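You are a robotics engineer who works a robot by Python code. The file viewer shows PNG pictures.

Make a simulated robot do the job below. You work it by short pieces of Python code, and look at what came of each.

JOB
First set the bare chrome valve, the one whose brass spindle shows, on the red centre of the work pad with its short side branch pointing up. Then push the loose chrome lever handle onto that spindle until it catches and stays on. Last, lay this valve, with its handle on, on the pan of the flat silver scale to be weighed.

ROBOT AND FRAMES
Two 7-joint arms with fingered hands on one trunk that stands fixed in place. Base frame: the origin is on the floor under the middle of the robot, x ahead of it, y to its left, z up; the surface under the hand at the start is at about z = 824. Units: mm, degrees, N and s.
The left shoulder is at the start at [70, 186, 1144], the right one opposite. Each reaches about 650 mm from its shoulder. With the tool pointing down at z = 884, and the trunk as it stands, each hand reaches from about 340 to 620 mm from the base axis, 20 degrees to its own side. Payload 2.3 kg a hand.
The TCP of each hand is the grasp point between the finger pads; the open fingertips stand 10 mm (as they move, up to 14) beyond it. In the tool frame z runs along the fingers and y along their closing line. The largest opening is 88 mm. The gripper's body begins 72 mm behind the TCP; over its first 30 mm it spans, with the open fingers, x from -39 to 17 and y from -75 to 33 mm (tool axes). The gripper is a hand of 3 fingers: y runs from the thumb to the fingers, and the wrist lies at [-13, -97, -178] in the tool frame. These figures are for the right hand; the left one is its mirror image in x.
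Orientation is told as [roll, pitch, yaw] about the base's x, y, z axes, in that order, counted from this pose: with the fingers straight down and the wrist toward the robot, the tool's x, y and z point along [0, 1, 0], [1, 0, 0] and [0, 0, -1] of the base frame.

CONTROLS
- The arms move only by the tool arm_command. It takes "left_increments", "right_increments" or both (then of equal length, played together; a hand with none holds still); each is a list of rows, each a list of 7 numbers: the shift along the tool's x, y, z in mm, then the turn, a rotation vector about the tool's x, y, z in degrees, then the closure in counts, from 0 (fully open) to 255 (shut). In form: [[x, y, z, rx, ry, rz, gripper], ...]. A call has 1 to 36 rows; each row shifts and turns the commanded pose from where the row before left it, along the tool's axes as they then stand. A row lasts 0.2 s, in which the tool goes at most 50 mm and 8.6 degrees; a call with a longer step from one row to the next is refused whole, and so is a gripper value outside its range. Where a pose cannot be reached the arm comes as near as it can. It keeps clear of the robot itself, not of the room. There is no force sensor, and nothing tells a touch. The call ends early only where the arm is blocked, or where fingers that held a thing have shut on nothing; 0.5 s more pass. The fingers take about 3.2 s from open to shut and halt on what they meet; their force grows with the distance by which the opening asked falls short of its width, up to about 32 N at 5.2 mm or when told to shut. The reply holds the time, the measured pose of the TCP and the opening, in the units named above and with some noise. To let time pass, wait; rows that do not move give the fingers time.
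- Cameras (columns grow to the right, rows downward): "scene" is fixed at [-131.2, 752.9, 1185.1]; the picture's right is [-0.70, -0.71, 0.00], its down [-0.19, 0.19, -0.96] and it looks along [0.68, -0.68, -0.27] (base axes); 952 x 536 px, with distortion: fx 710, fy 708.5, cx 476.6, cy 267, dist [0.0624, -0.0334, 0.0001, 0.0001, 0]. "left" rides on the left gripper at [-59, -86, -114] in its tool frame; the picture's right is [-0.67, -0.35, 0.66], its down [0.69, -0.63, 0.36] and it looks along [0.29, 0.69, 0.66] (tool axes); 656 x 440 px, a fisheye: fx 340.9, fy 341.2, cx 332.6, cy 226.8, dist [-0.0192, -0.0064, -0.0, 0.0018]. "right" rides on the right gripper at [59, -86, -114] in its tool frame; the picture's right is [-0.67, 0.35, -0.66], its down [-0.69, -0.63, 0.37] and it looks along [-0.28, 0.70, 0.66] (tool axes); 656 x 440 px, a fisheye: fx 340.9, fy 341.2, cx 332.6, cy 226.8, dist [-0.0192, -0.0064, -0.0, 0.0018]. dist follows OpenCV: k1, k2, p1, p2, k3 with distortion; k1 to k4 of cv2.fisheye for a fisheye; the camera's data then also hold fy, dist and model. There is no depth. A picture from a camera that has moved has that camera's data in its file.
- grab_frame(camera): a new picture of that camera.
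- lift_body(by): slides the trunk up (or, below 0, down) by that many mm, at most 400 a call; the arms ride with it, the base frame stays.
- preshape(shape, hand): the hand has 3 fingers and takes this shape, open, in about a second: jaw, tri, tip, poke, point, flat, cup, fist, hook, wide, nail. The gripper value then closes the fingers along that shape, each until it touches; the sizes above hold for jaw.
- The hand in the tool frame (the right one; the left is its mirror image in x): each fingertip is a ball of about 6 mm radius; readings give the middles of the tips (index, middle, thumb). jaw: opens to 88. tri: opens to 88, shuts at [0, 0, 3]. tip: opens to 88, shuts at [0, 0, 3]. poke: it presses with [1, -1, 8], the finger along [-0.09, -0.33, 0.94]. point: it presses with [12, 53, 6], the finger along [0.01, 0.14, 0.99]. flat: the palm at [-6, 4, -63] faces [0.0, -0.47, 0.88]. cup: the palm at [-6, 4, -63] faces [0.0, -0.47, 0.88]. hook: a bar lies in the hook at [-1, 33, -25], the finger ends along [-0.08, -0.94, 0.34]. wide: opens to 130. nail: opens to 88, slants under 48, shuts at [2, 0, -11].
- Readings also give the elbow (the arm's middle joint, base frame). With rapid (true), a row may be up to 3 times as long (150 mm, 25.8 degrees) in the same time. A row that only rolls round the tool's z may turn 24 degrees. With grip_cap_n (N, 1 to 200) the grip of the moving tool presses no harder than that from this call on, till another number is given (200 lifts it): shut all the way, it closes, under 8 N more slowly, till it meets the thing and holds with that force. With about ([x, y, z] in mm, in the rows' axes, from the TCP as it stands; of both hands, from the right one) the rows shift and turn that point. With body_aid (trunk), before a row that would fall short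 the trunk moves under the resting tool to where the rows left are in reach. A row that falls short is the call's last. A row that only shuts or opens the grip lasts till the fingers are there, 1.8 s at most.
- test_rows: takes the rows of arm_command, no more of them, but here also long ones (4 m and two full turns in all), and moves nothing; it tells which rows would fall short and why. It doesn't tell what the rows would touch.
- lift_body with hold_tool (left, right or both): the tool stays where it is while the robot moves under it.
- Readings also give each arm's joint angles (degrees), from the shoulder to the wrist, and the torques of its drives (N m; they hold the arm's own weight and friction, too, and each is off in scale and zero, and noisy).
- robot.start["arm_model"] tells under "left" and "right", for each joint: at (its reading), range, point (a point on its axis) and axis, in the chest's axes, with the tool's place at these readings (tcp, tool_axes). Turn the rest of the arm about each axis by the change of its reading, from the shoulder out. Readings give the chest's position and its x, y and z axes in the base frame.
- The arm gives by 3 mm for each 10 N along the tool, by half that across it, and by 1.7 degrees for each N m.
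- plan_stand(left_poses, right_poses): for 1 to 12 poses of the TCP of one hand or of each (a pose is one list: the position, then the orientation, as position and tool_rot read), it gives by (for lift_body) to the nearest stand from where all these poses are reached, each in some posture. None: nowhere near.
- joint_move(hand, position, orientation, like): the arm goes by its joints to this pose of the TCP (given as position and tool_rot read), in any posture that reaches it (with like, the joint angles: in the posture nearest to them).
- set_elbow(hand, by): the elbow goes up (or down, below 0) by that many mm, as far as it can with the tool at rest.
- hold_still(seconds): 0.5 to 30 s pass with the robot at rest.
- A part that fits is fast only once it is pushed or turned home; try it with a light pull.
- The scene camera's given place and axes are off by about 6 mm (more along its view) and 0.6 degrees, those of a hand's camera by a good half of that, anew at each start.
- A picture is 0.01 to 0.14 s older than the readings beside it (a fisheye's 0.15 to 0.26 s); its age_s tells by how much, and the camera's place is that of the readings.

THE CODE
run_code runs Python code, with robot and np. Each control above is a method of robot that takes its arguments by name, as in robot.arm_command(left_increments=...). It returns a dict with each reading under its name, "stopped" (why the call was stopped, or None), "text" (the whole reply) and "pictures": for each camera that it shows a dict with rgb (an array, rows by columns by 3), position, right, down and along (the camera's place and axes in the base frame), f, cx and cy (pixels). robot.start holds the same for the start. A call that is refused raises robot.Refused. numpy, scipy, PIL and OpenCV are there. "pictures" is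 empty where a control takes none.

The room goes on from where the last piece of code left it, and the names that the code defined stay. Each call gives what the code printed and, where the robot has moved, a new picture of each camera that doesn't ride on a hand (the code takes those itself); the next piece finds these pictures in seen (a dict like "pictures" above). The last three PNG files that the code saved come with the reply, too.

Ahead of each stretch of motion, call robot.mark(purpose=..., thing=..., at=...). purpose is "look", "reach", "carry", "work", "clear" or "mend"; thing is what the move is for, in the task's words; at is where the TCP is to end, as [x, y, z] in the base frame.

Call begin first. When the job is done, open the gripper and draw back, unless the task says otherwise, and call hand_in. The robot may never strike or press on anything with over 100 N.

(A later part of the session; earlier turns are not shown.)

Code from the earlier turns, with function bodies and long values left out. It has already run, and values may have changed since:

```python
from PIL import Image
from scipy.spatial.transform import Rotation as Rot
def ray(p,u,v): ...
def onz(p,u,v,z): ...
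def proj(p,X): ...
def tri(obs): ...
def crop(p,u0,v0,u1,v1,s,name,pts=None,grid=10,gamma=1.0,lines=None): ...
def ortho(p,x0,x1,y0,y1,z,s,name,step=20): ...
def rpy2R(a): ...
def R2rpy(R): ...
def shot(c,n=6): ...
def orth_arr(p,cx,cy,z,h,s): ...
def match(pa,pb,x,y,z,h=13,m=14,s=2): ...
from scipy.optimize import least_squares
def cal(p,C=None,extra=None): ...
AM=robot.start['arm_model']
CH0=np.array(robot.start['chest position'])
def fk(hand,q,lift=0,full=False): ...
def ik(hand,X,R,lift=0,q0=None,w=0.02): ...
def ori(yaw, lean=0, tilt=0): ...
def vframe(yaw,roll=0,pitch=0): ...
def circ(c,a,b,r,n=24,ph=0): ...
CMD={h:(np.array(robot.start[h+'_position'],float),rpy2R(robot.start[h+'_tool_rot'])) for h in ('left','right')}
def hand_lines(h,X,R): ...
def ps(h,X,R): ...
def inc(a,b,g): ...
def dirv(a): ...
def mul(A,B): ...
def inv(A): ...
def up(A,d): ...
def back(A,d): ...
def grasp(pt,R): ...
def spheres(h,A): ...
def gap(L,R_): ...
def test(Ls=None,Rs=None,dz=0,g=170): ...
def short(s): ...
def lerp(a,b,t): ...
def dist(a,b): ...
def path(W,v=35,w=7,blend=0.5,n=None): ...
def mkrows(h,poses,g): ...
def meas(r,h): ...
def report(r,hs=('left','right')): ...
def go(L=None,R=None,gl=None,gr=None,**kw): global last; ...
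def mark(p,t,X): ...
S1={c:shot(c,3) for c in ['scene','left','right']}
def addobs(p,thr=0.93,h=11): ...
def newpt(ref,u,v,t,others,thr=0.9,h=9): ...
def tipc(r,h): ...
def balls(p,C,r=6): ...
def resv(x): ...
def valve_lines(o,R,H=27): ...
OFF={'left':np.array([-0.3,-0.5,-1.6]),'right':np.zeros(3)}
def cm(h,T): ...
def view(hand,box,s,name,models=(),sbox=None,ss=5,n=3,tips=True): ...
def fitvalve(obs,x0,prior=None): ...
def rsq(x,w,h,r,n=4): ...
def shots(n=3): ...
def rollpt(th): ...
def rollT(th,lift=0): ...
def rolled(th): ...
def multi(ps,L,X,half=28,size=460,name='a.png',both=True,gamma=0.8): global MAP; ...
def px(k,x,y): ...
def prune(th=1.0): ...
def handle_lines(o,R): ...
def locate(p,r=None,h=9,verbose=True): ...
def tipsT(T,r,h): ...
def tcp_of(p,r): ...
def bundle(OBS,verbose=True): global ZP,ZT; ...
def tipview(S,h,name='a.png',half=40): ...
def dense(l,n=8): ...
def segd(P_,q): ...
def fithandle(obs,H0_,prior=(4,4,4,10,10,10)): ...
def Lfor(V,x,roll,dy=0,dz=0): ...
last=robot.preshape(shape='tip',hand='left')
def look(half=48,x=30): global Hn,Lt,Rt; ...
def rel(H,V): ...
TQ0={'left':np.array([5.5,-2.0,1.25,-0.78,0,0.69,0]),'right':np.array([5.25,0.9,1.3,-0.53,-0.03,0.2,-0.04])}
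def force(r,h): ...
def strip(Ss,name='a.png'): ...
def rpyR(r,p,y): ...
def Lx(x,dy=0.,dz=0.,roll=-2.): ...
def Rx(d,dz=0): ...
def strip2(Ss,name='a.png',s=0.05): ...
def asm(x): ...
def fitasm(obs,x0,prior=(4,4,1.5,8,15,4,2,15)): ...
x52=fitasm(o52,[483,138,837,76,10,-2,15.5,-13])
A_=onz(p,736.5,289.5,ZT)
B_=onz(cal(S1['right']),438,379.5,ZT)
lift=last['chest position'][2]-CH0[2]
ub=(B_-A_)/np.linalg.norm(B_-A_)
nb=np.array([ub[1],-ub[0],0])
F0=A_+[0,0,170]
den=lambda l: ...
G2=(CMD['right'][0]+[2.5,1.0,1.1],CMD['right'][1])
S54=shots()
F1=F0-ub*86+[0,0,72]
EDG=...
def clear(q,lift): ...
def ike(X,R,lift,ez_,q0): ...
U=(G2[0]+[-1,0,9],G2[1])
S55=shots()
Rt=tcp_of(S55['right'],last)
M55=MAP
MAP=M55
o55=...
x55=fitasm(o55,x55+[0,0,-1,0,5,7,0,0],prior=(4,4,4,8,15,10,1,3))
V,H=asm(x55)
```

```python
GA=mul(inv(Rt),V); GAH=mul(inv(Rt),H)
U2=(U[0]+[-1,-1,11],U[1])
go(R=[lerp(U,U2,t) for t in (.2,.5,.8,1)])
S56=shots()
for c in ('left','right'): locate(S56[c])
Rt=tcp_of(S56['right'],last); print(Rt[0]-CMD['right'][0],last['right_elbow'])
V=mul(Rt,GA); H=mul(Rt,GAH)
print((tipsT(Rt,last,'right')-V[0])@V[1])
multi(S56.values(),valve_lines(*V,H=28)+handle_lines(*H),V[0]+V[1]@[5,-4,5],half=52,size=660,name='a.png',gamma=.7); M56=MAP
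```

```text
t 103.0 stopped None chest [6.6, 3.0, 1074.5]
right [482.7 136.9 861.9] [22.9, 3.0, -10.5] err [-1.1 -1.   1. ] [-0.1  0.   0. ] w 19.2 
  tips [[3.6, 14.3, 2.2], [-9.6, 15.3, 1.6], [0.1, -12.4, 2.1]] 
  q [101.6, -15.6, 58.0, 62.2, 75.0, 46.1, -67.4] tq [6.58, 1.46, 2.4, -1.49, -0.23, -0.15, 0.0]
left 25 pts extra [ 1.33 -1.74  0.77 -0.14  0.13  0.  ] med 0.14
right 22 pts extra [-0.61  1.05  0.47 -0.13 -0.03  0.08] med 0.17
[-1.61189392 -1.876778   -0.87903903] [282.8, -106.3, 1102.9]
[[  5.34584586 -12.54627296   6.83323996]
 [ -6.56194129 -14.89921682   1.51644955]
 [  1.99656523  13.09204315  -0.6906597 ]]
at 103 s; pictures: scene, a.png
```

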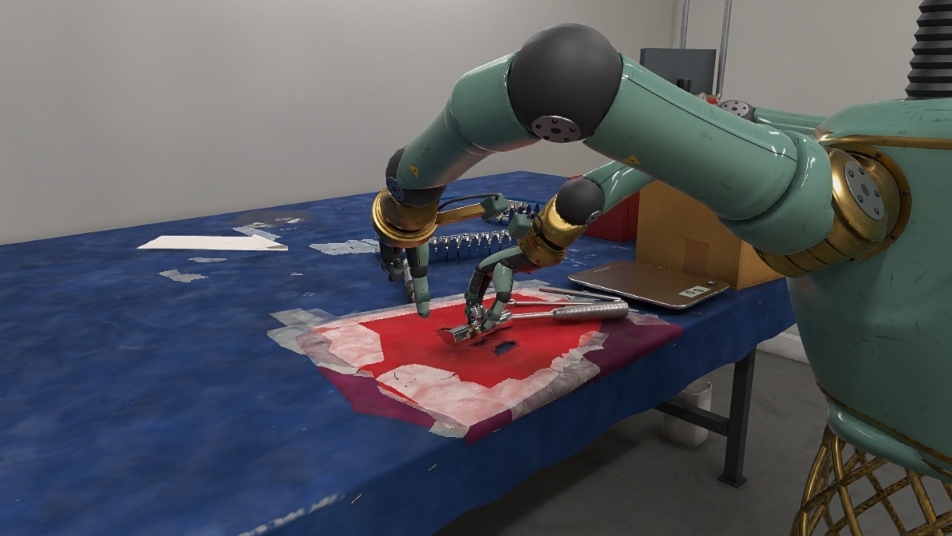

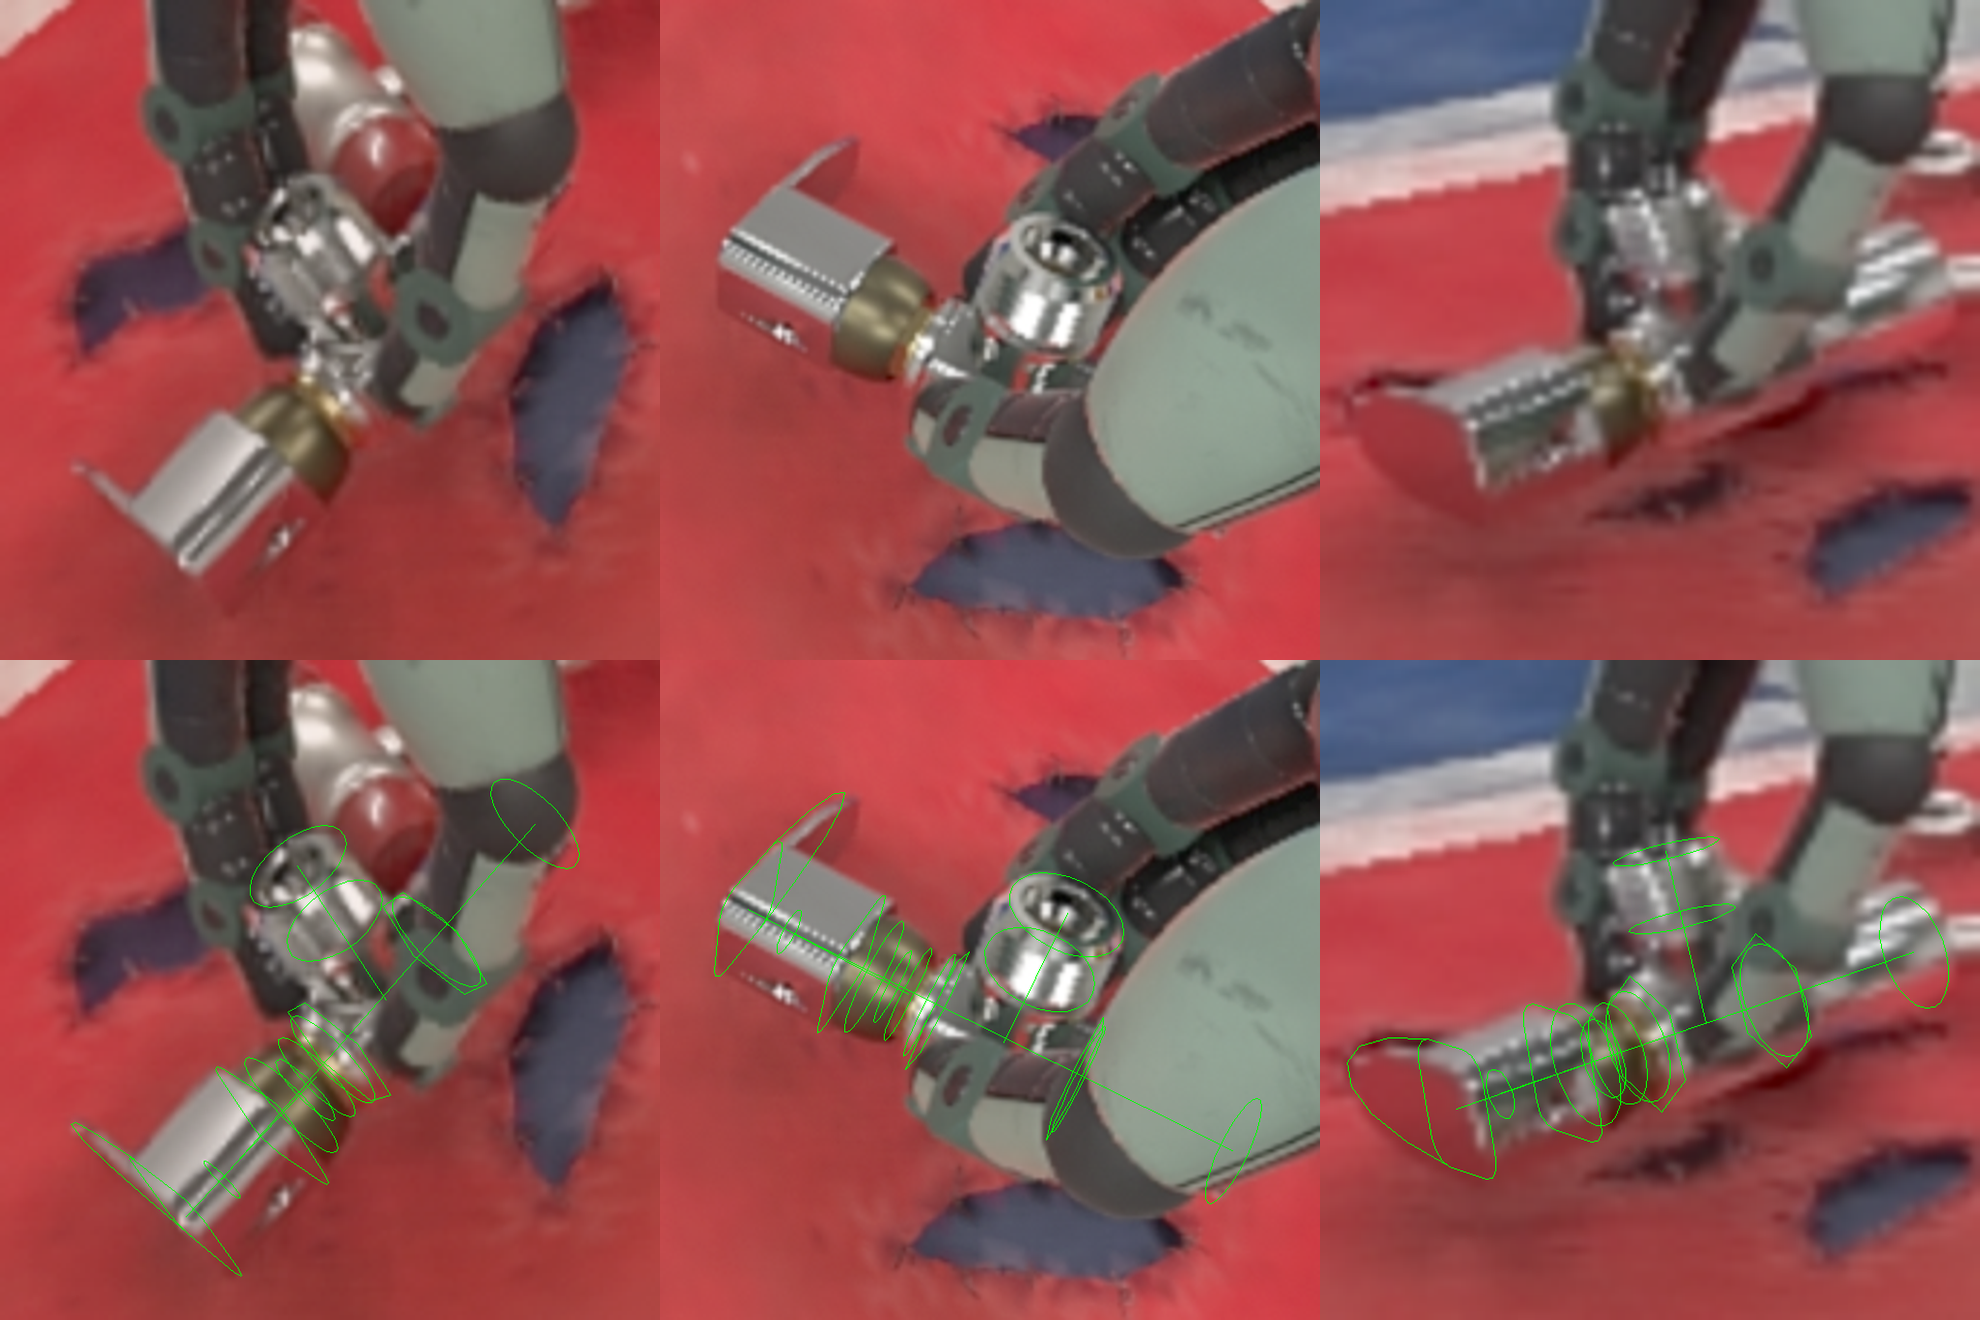

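```python
MAP=M56
o=[px('top',1060,248),px('top',295,208),px('top',1650,195)]
o+=[px('front',*q) for q in [(224,412),(283,460),(325,520),(895,243),(852,290),(830,365),(1535,348)]]
o+=[px('back',*q) for q in [(74,465),(128,505),(190,575),(230,615),(855,138),(785,186),(720,250),(718,312),(1350,405),(1420,395),(1470,425),(1487,512),(1385,485)]]
o+=[px('rim',*q) for q in [(288,385),(350,450),(932,295),(900,375)]]+[px('rrim',*q) for q in [(1905,222),(1938,250)]]
x56=fitasm(o,x55+[-1.5,-2,11,0,1,2,0,0],prior=(4,4,4,8,15,10,1,3)); V,H=asm(x56)
GA=mul(inv(Rt),V); GAH=mul(inv(Rt),H); print((tipsT(Rt,last,'right')-V[0])@V[1])
ZS=839.5
def place(x,y,yaw,dz=0,roll=10,pitch=0): return mul((np.array([x,y,ZS+10.7+dz]),vframe(yaw,roll,pitch)),inv(GA))
for dl in (0,60):
  for (x,y) in ((495,-232),(515,-228)):
    for yaw in (45,30,15):
        P_=place(x,y,yaw); out=[]
        for e_ in (1075,1110,1140):
            q=ike(P_[0],P_[1],lift+dl,e_+dl/2,[110,50,50,85,60,40,-60]); P=fk('right',q,lift+dl,True)[2]; out.append(clear(q,lift+dl))
        print(dl,x,y,yaw,R2rpy(P_[1]).round(),out,q.round(),P[3].round(),P[5].round())
```

```text
[482.4 134.5 855.7  77.4  16.7   8.2  16.6  -8.2] handle roll 8.5 [ 0.5  0.4 -0.6  0.7  1.1  0.   0.1  0.1  0.4  2.4  2.6  0.7  0.7  1.1  1.   0.8  1.4  0.3  0.7  2.2  1.4  0.5  0.4  0.4  0.8  1.5  0.1  0.4  0.1  1.5  1.
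  0.9]
[[  5.72071052 -11.93905377   7.56141201]
 [ -5.85039639 -14.88636224   1.8148602 ]
 [  1.55178328  13.42745007  -0.45797255]]
0 495 -232 45 [ 31.  -4. -43.] [2, -2, 12] [120.  43.  27. 110.  26.  43. -21.] [ 231. -335. 1140.] [ 347. -234.  994.]
0 495 -232 30 [ 31.  -4. -58.] [0, 7, 31] [117.  36.  32. 109.  38.  58. -14.] [ 250. -312. 1140.] [ 352. -196.  994.]
0 495 -232 15 [ 31.  -4. -73.] [-7, 17, 53] [114.  27.  35. 104.  52.  68.  -6.] [ 269. -280. 1140.] [ 366. -160.  994.]
0 515 -228 45 [ 31.  -4. -43.] [-6, -3, 18] [118.  39.  27. 103.  30.  40. -21.] [ 243. -321. 1140.] [ 367. -230.  994.]
0 515 -228 30 [ 31.  -4. -58.] [-5, 10, 39] [115.  32.  31. 103.  41.  54. -15.] [ 260. -297. 1140.] [ 372. -192.  994.]
0 515 -228 15 [ 31.  -4. -73.] [-5, 23, 62] [114.  23.  33.  97.  56.  64.  -9.] [ 276. -263. 1140.] [ 386. -156.  994.]
60 495 -232 45 [ 31.  -4. -43.] [-3, 7, 32] [108.  36.  23. 102.  13.  43.  -3.] [ 258. -313. 1170.] [ 347. -234.  994.]
60 495 -232 30 [ 31.  -4. -58.] [4, 26, 59] [106.  28.  26. 102.  30.  55.   1.] [ 274. -285. 1170.] [ 352. -196.  994.]
60 495 -232 15 [ 31.  -4. -73.] [11, 47, 90] [105.  19.  26.  97.  48.  61.   6.] [ 288. -249. 1170.] [ 366. -160.  994.]
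60 515 -228 45 [ 31.  -4. -43.] [-6, 13, 43] [107.  31.  22.  95.  15.  39.  -1.] [ 269. -296. 1170.] [ 367. -230.  994.]
60 515 -228 30 [ 31.  -4. -58.] [5, 34, 71] [106.  24.  24.  95.  34.  50.   0.] [ 281. -269. 1170.] [ 372. -192.  994.]
60 515 -228 15 [ 31.  -4. -73.] [17, 56, 106] [105.  13.  23.  89.  53.  55.   4.] [ 293. -229. 1170.] [ 386. -156.  994.]
at 103 s; pictures: none, as the robot has not moved
```

```python
PL=cm('right',place(503,-232,22)); print(PL[0],R2rpy(PL[1]))
A=CMD['right']
W1=(A[0]+[-1,-4,34],rpyR(26,1,-11)); W2=(np.array([498,-140,889.]),rpyR(31,-4,-56))
Ps=path([A,W1,(W1[0]+(W2[0]-W1[0])*.25,lerp(W1,W2,.2)[1]),W2],v=30,w=6,blend=.45)
print(len(Ps),[P[0].round() for P in Ps[:5]])
mark('carry','valve with its handle',PL[0])
go(R=Ps)
print(last['right_elbow'],clear(np.array(last['right_joint angles']),last['chest position'][2]-CH0[2]))
S57=shots()
locate(S57['right']); Rt=tcp_of(S57['right'],last); print(Rt[0]-CMD['right'][0])
V=mul(Rt,GA); H=mul(Rt,GAH)
multi([S57['right'],S57['scene']],valve_lines(*V,H=28)+handle_lines(*H),V[0]+V[1]@[5,-4,5],half=56,size=660,name='a.png',gamma=.7); M57=MAP
Image.fromarray(S57['right']['rgb']).resize((1312,880)).save('b.png')
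```

```text
[ 503.76129209 -230.42420432  854.45888479] [ 30.84162034  -3.83990073 -65.59021166]
13 [array([484., 137., 872.]), array([483., 128., 890.]), array([485., 102., 894.]), array([486.,  75., 894.]), array([488.,  48., 893.])]
t 106.7 stopped None chest [5.7, 1.1, 1072.6]
right [ 496.2 -140.6  889.9] [30.9, -4.3, -55.9] err [-1.8 -0.6  0.9] [-0.3 -0.1  0.1] w 19.5 
  tips [[3.6, 14.3, 2.2], [-9.6, 15.3, 1.6], [0.1, -12.4, 2.1]] 
  q [116.5, 24.0, 45.0, 110.1, 50.3, 70.0, -14.8] tq [6.68, -0.06, 2.61, -1.33, -0.42, 0.32, 0.05]
[271.5, -263.2, 1155.3] 73
right no points
[ 0.22129369 -0.12813601  0.29047338]
at 107 s; pictures: scene, a.png, b.png
```

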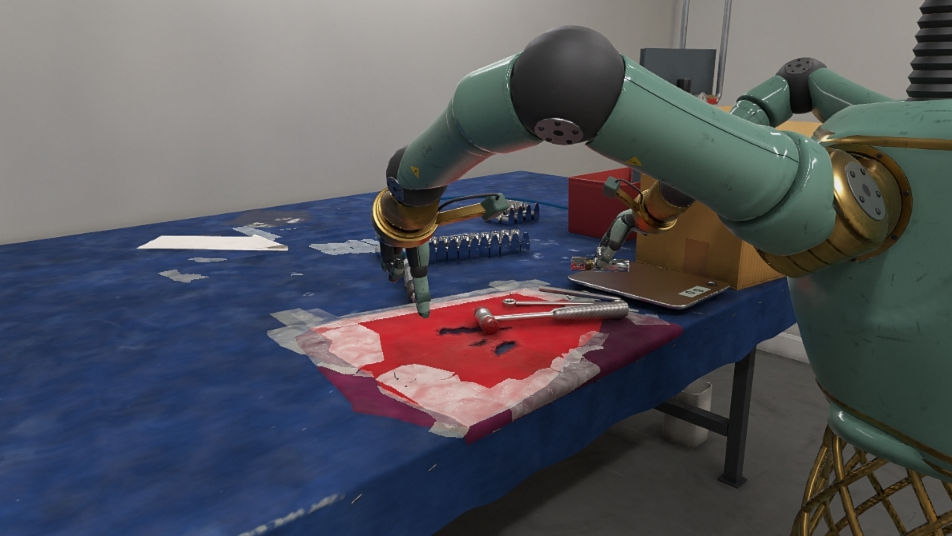

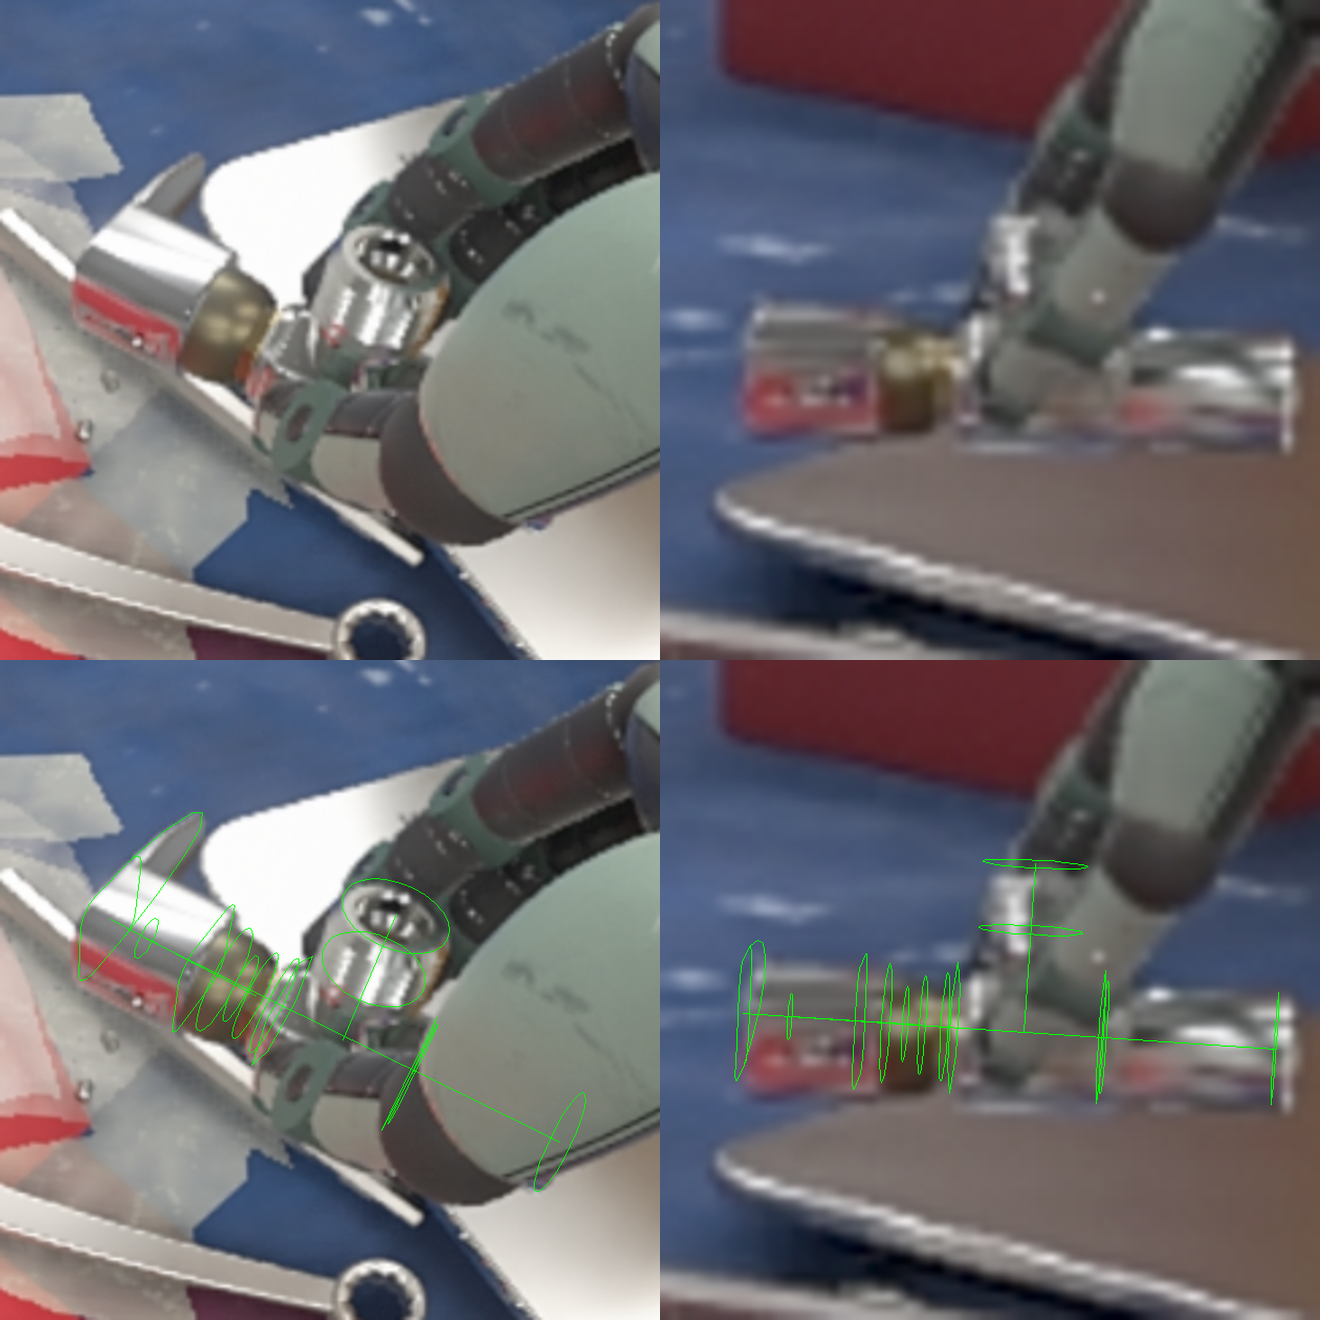

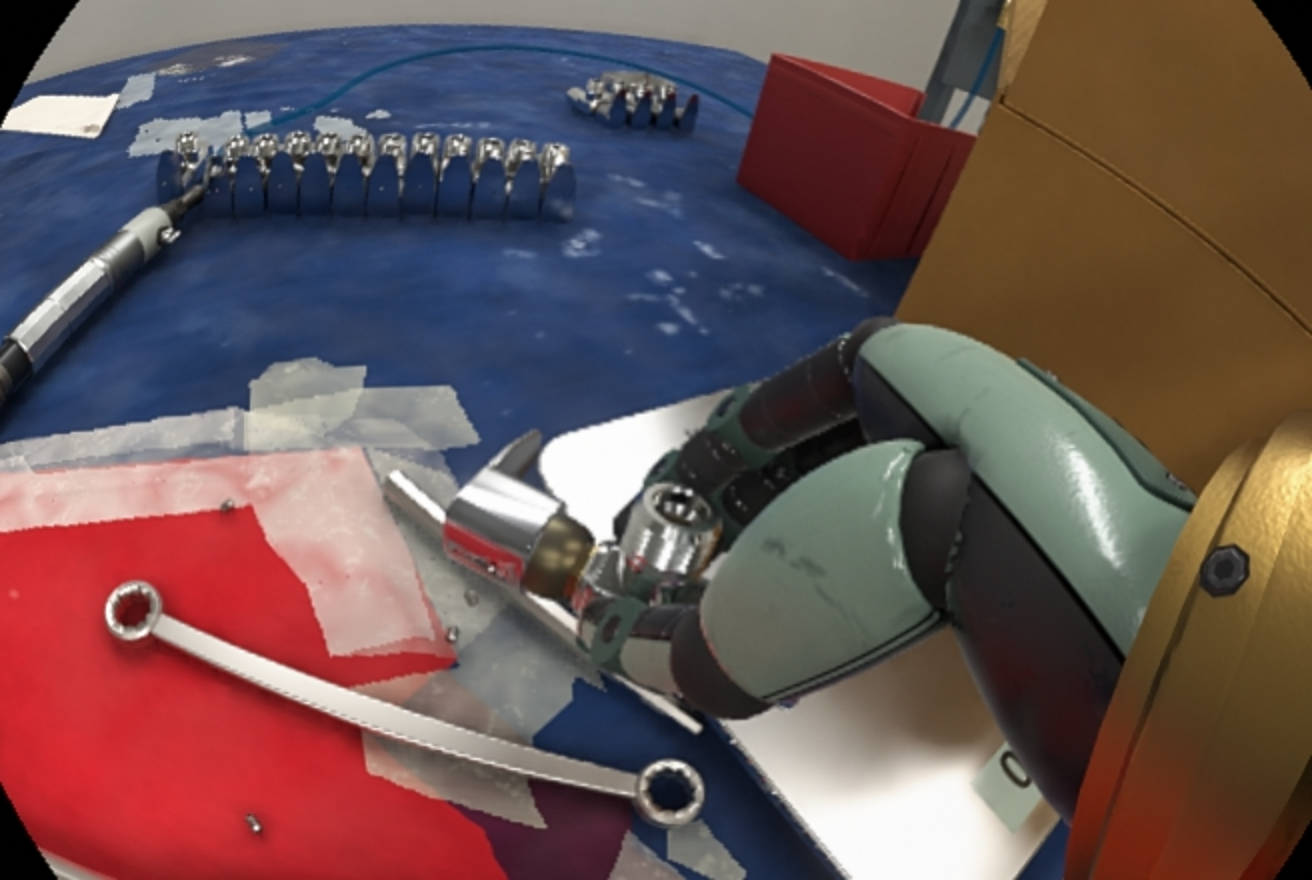

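```python
a=ortho(cal(S57['right']),360,620,-300,-100,ZS,3,'b.png'); b=ortho(cal(S57['scene']),360,620,-300,-100,ZS,3,'b.png')
Image.fromarray(np.hstack([np.array(a),np.array(b)])).save('b.png')
OFF['right']=np.zeros(3)
PL=cm('right',place(500,-234,22,0,10,-0.8)); A=CMD['right']
Ps=path([A,up(PL,26),up(PL,5)],v=22,w=5,blend=.5)
mark('carry','valve with its handle',PL[0])
go(R=Ps); r58=last
print(last['right_elbow'],clear(np.array(last['right_joint angles']),last['chest position'][2]-CH0[2]))
S58=shots(); S58['right']['extra']=np.zeros(6); Rt=tcp_of(S58['right'],last)
V=mul(Rt,GA); H=mul(Rt,GAH); print(V[0])
multi([S58['right'],S58['scene']],valve_lines(*V,H=28)+handle_lines(*H),V[0]+V[1]@[5,-4,5],half=56,size=660,name='a.png',gamma=.9); M58=MAP
Image.fromarray(S58['right']['rgb']).resize((1312,880)).save('c.png')
```

```text
t 108.6 stopped None chest [5.7, 0.6, 1072.6]
right [ 499.  -233.   859.2] [31.7, -4.0, -65.6] err [-1.4 -0.3 -0.5] [-0.1 -0.1  0. ] w 19.3 
  tips [[3.6, 14.3, 2.2], [-9.6, 15.3, 1.6], [0.1, -12.4, 2.1]] 
  q [114.6, 35.4, 36.6, 108.8, 42.7, 66.8, -11.3] tq [6.55, -0.71, 2.39, -0.75, -0.37, 0.39, 0.05]
[255.1, -306.8, 1133.6] 35
[ 501.27356779 -235.409448    855.54574763]
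at 109 s; pictures: scene, b.png, a.png, c.png
```

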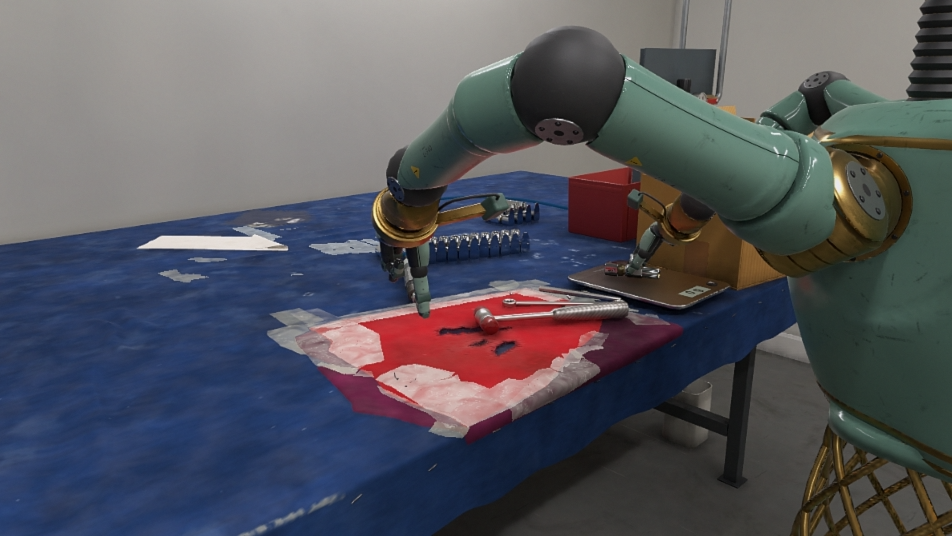

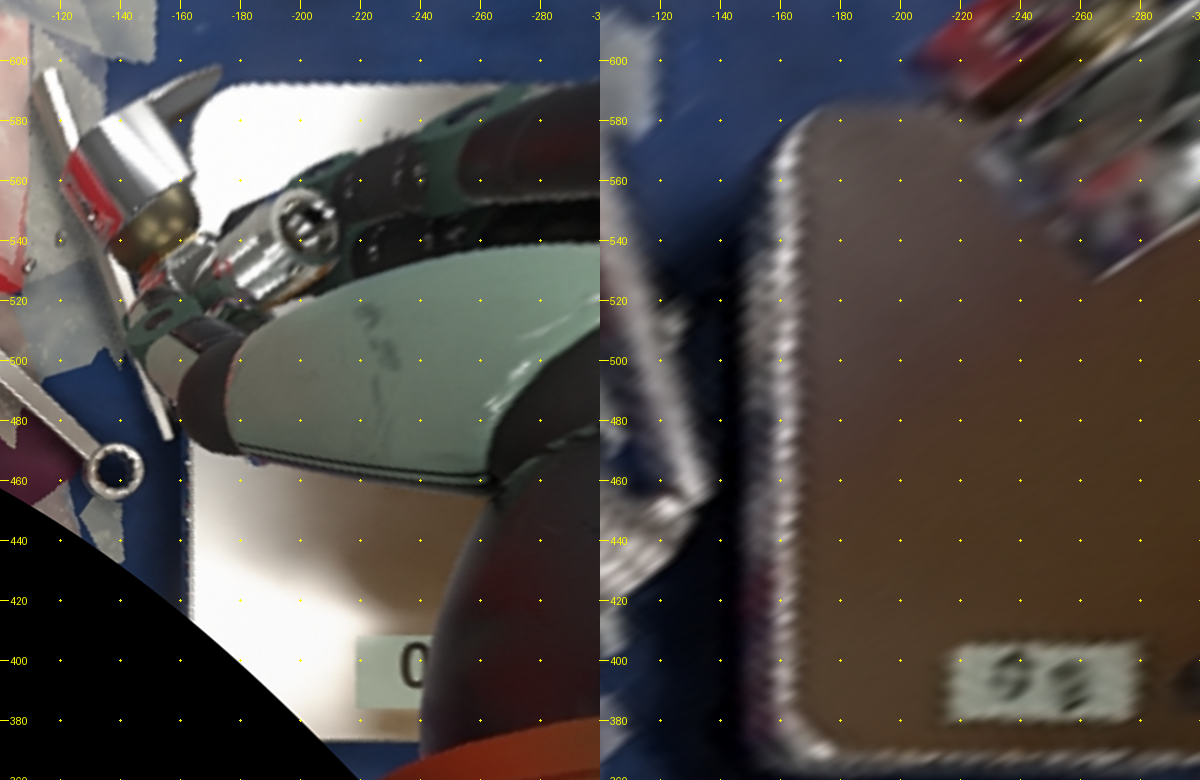

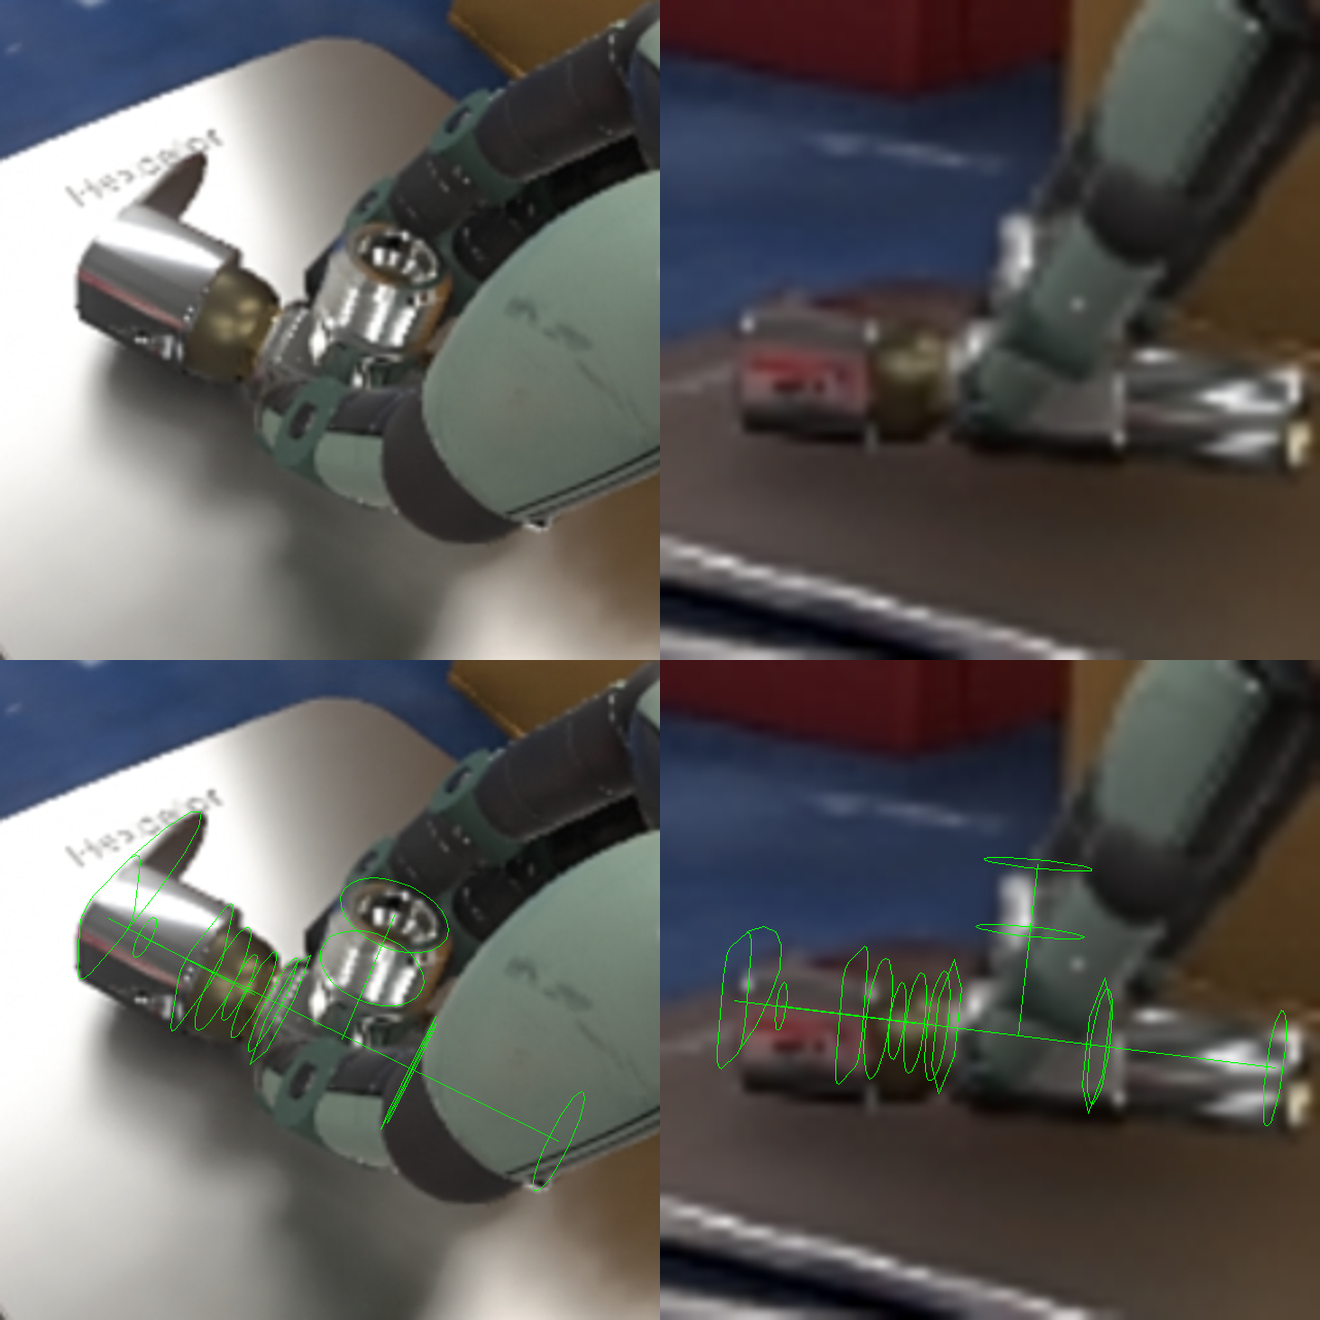

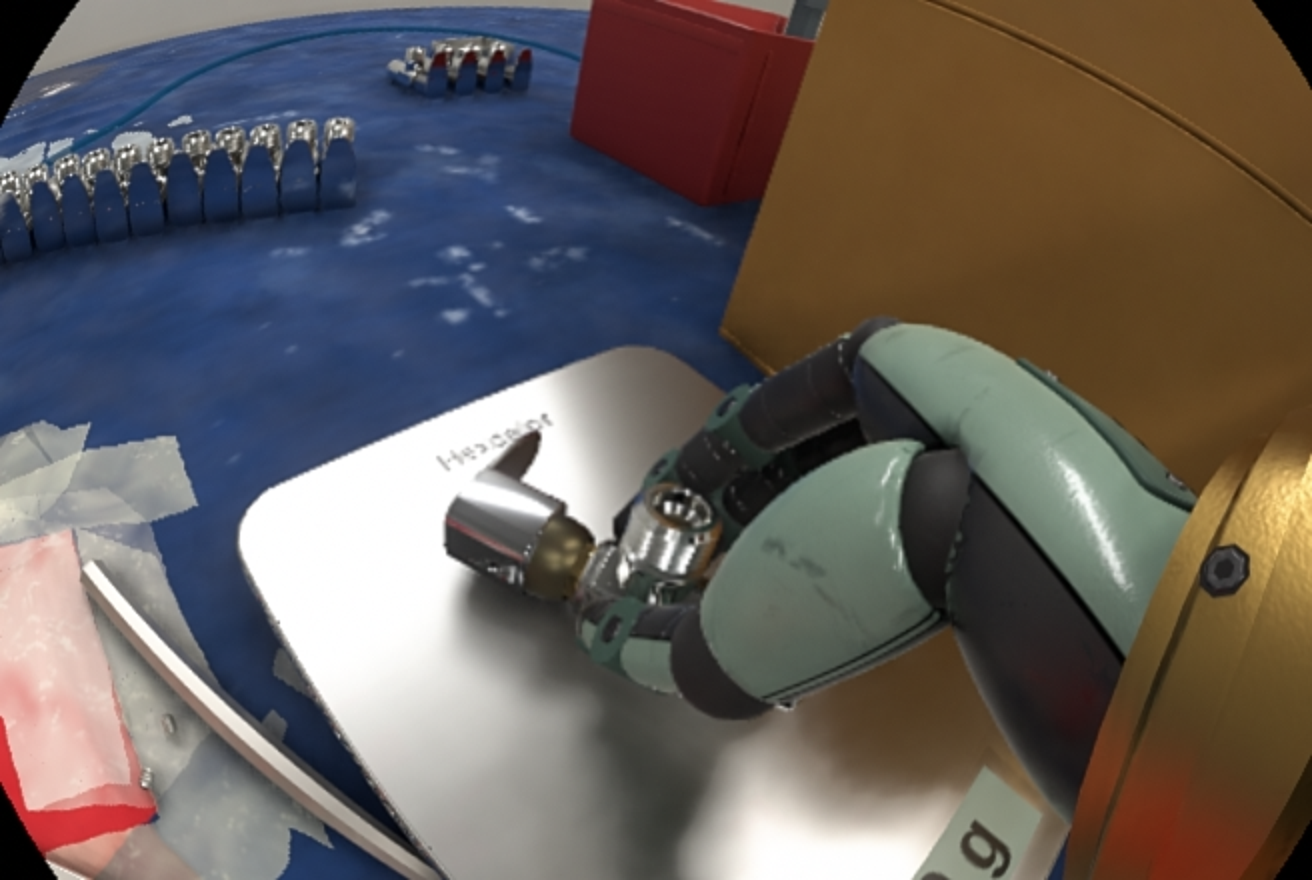

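```python
for nm,a_,b_ in [('disp corner',(975/2-.25,783/2-.25),None)]:
    pass
X_,e_=tri([(cal(S58['right']),722/2-.25,332/2-.25),(cal(S1['right']),438,379.5)]); print('box foot',X_,e_)
for z in (837,839.5,842):
    print(z,onz(cal(S57['right']),830/2,860/2,z).round(1),onz(cal(S58['right']),350/2,748/2,z).round(1),onz(cal(S57['right']),650/2,412/2,z).round(1),onz(cal(S58['right']),450/2,411/2,z).round(1))
mark('carry','valve with its handle',PL[0])
go(R=[up(PL,d) for d in (3,1,-.5)]); r59=last
TQ0['right']=np.array(r58['right_joint torques']); print(force(last,'right'))
S59=shots(); S59['right']['extra']=np.zeros(6); Rt=tcp_of(S59['right'],last)
V=mul(Rt,GA); H=mul(Rt,GAH); print(V[0])
multi([S58['right'],S59['right'],S59['scene']],valve_lines(*V,H=28)+handle_lines(*H),V[0]+V[1]@[5,-4,5],half=56,size=660,name='a.png',gamma=.9)
Image.fromarray(S59['right']['rgb']).resize((1312,880)).save('c.png')
crop(S59['scene'],590,240,740,320,8,'b.png',gamma=.8)
```

```text
box foot [ 531.25454666 -282.90629483  894.45221793] [0.5415662614199277, 0.5415662614199713]
837 [ 420.8 -164.2  837. ] [ 515.5 -165.   837. ] [ 592.8 -223.6  837. ] [ 594.5 -245.6  837. ]
839.5 [ 421.1 -162.8  839.5] [ 514.4 -164.8  839.5] [ 590.6 -221.3  839.5] [ 592.1 -244.   839.5]
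842 [ 421.4 -161.4  842. ] [ 513.4 -164.6  842. ] [ 588.4 -219.1  842. ] [ 589.7 -242.4  842. ]
t 109.5 stopped None chest [4.7, 0.5, 1072.9]
right [ 500.  -233.7  856.8] [31.9, -4.1, -65.7] err [-0.4 -1.   2.6] [-0.1 -0.3 -0. ] w 17.3 
  tips [[4.7, 13.9, 2.8], [-10.0, 16.1, 2.5], [-0.9, -11.4, 2.2]] 
  q [113.6, 35.2, 36.4, 108.2, 41.9, 66.5, -10.7] tq [4.85, -0.2, 1.71, -0.18, -0.09, 0.13, -0.03]
[ 0.4  0.  -3.6]
[ 500.33891931 -235.10049171  851.14451004]
at 109 s; pictures: scene, a.png, c.png, b.png
```

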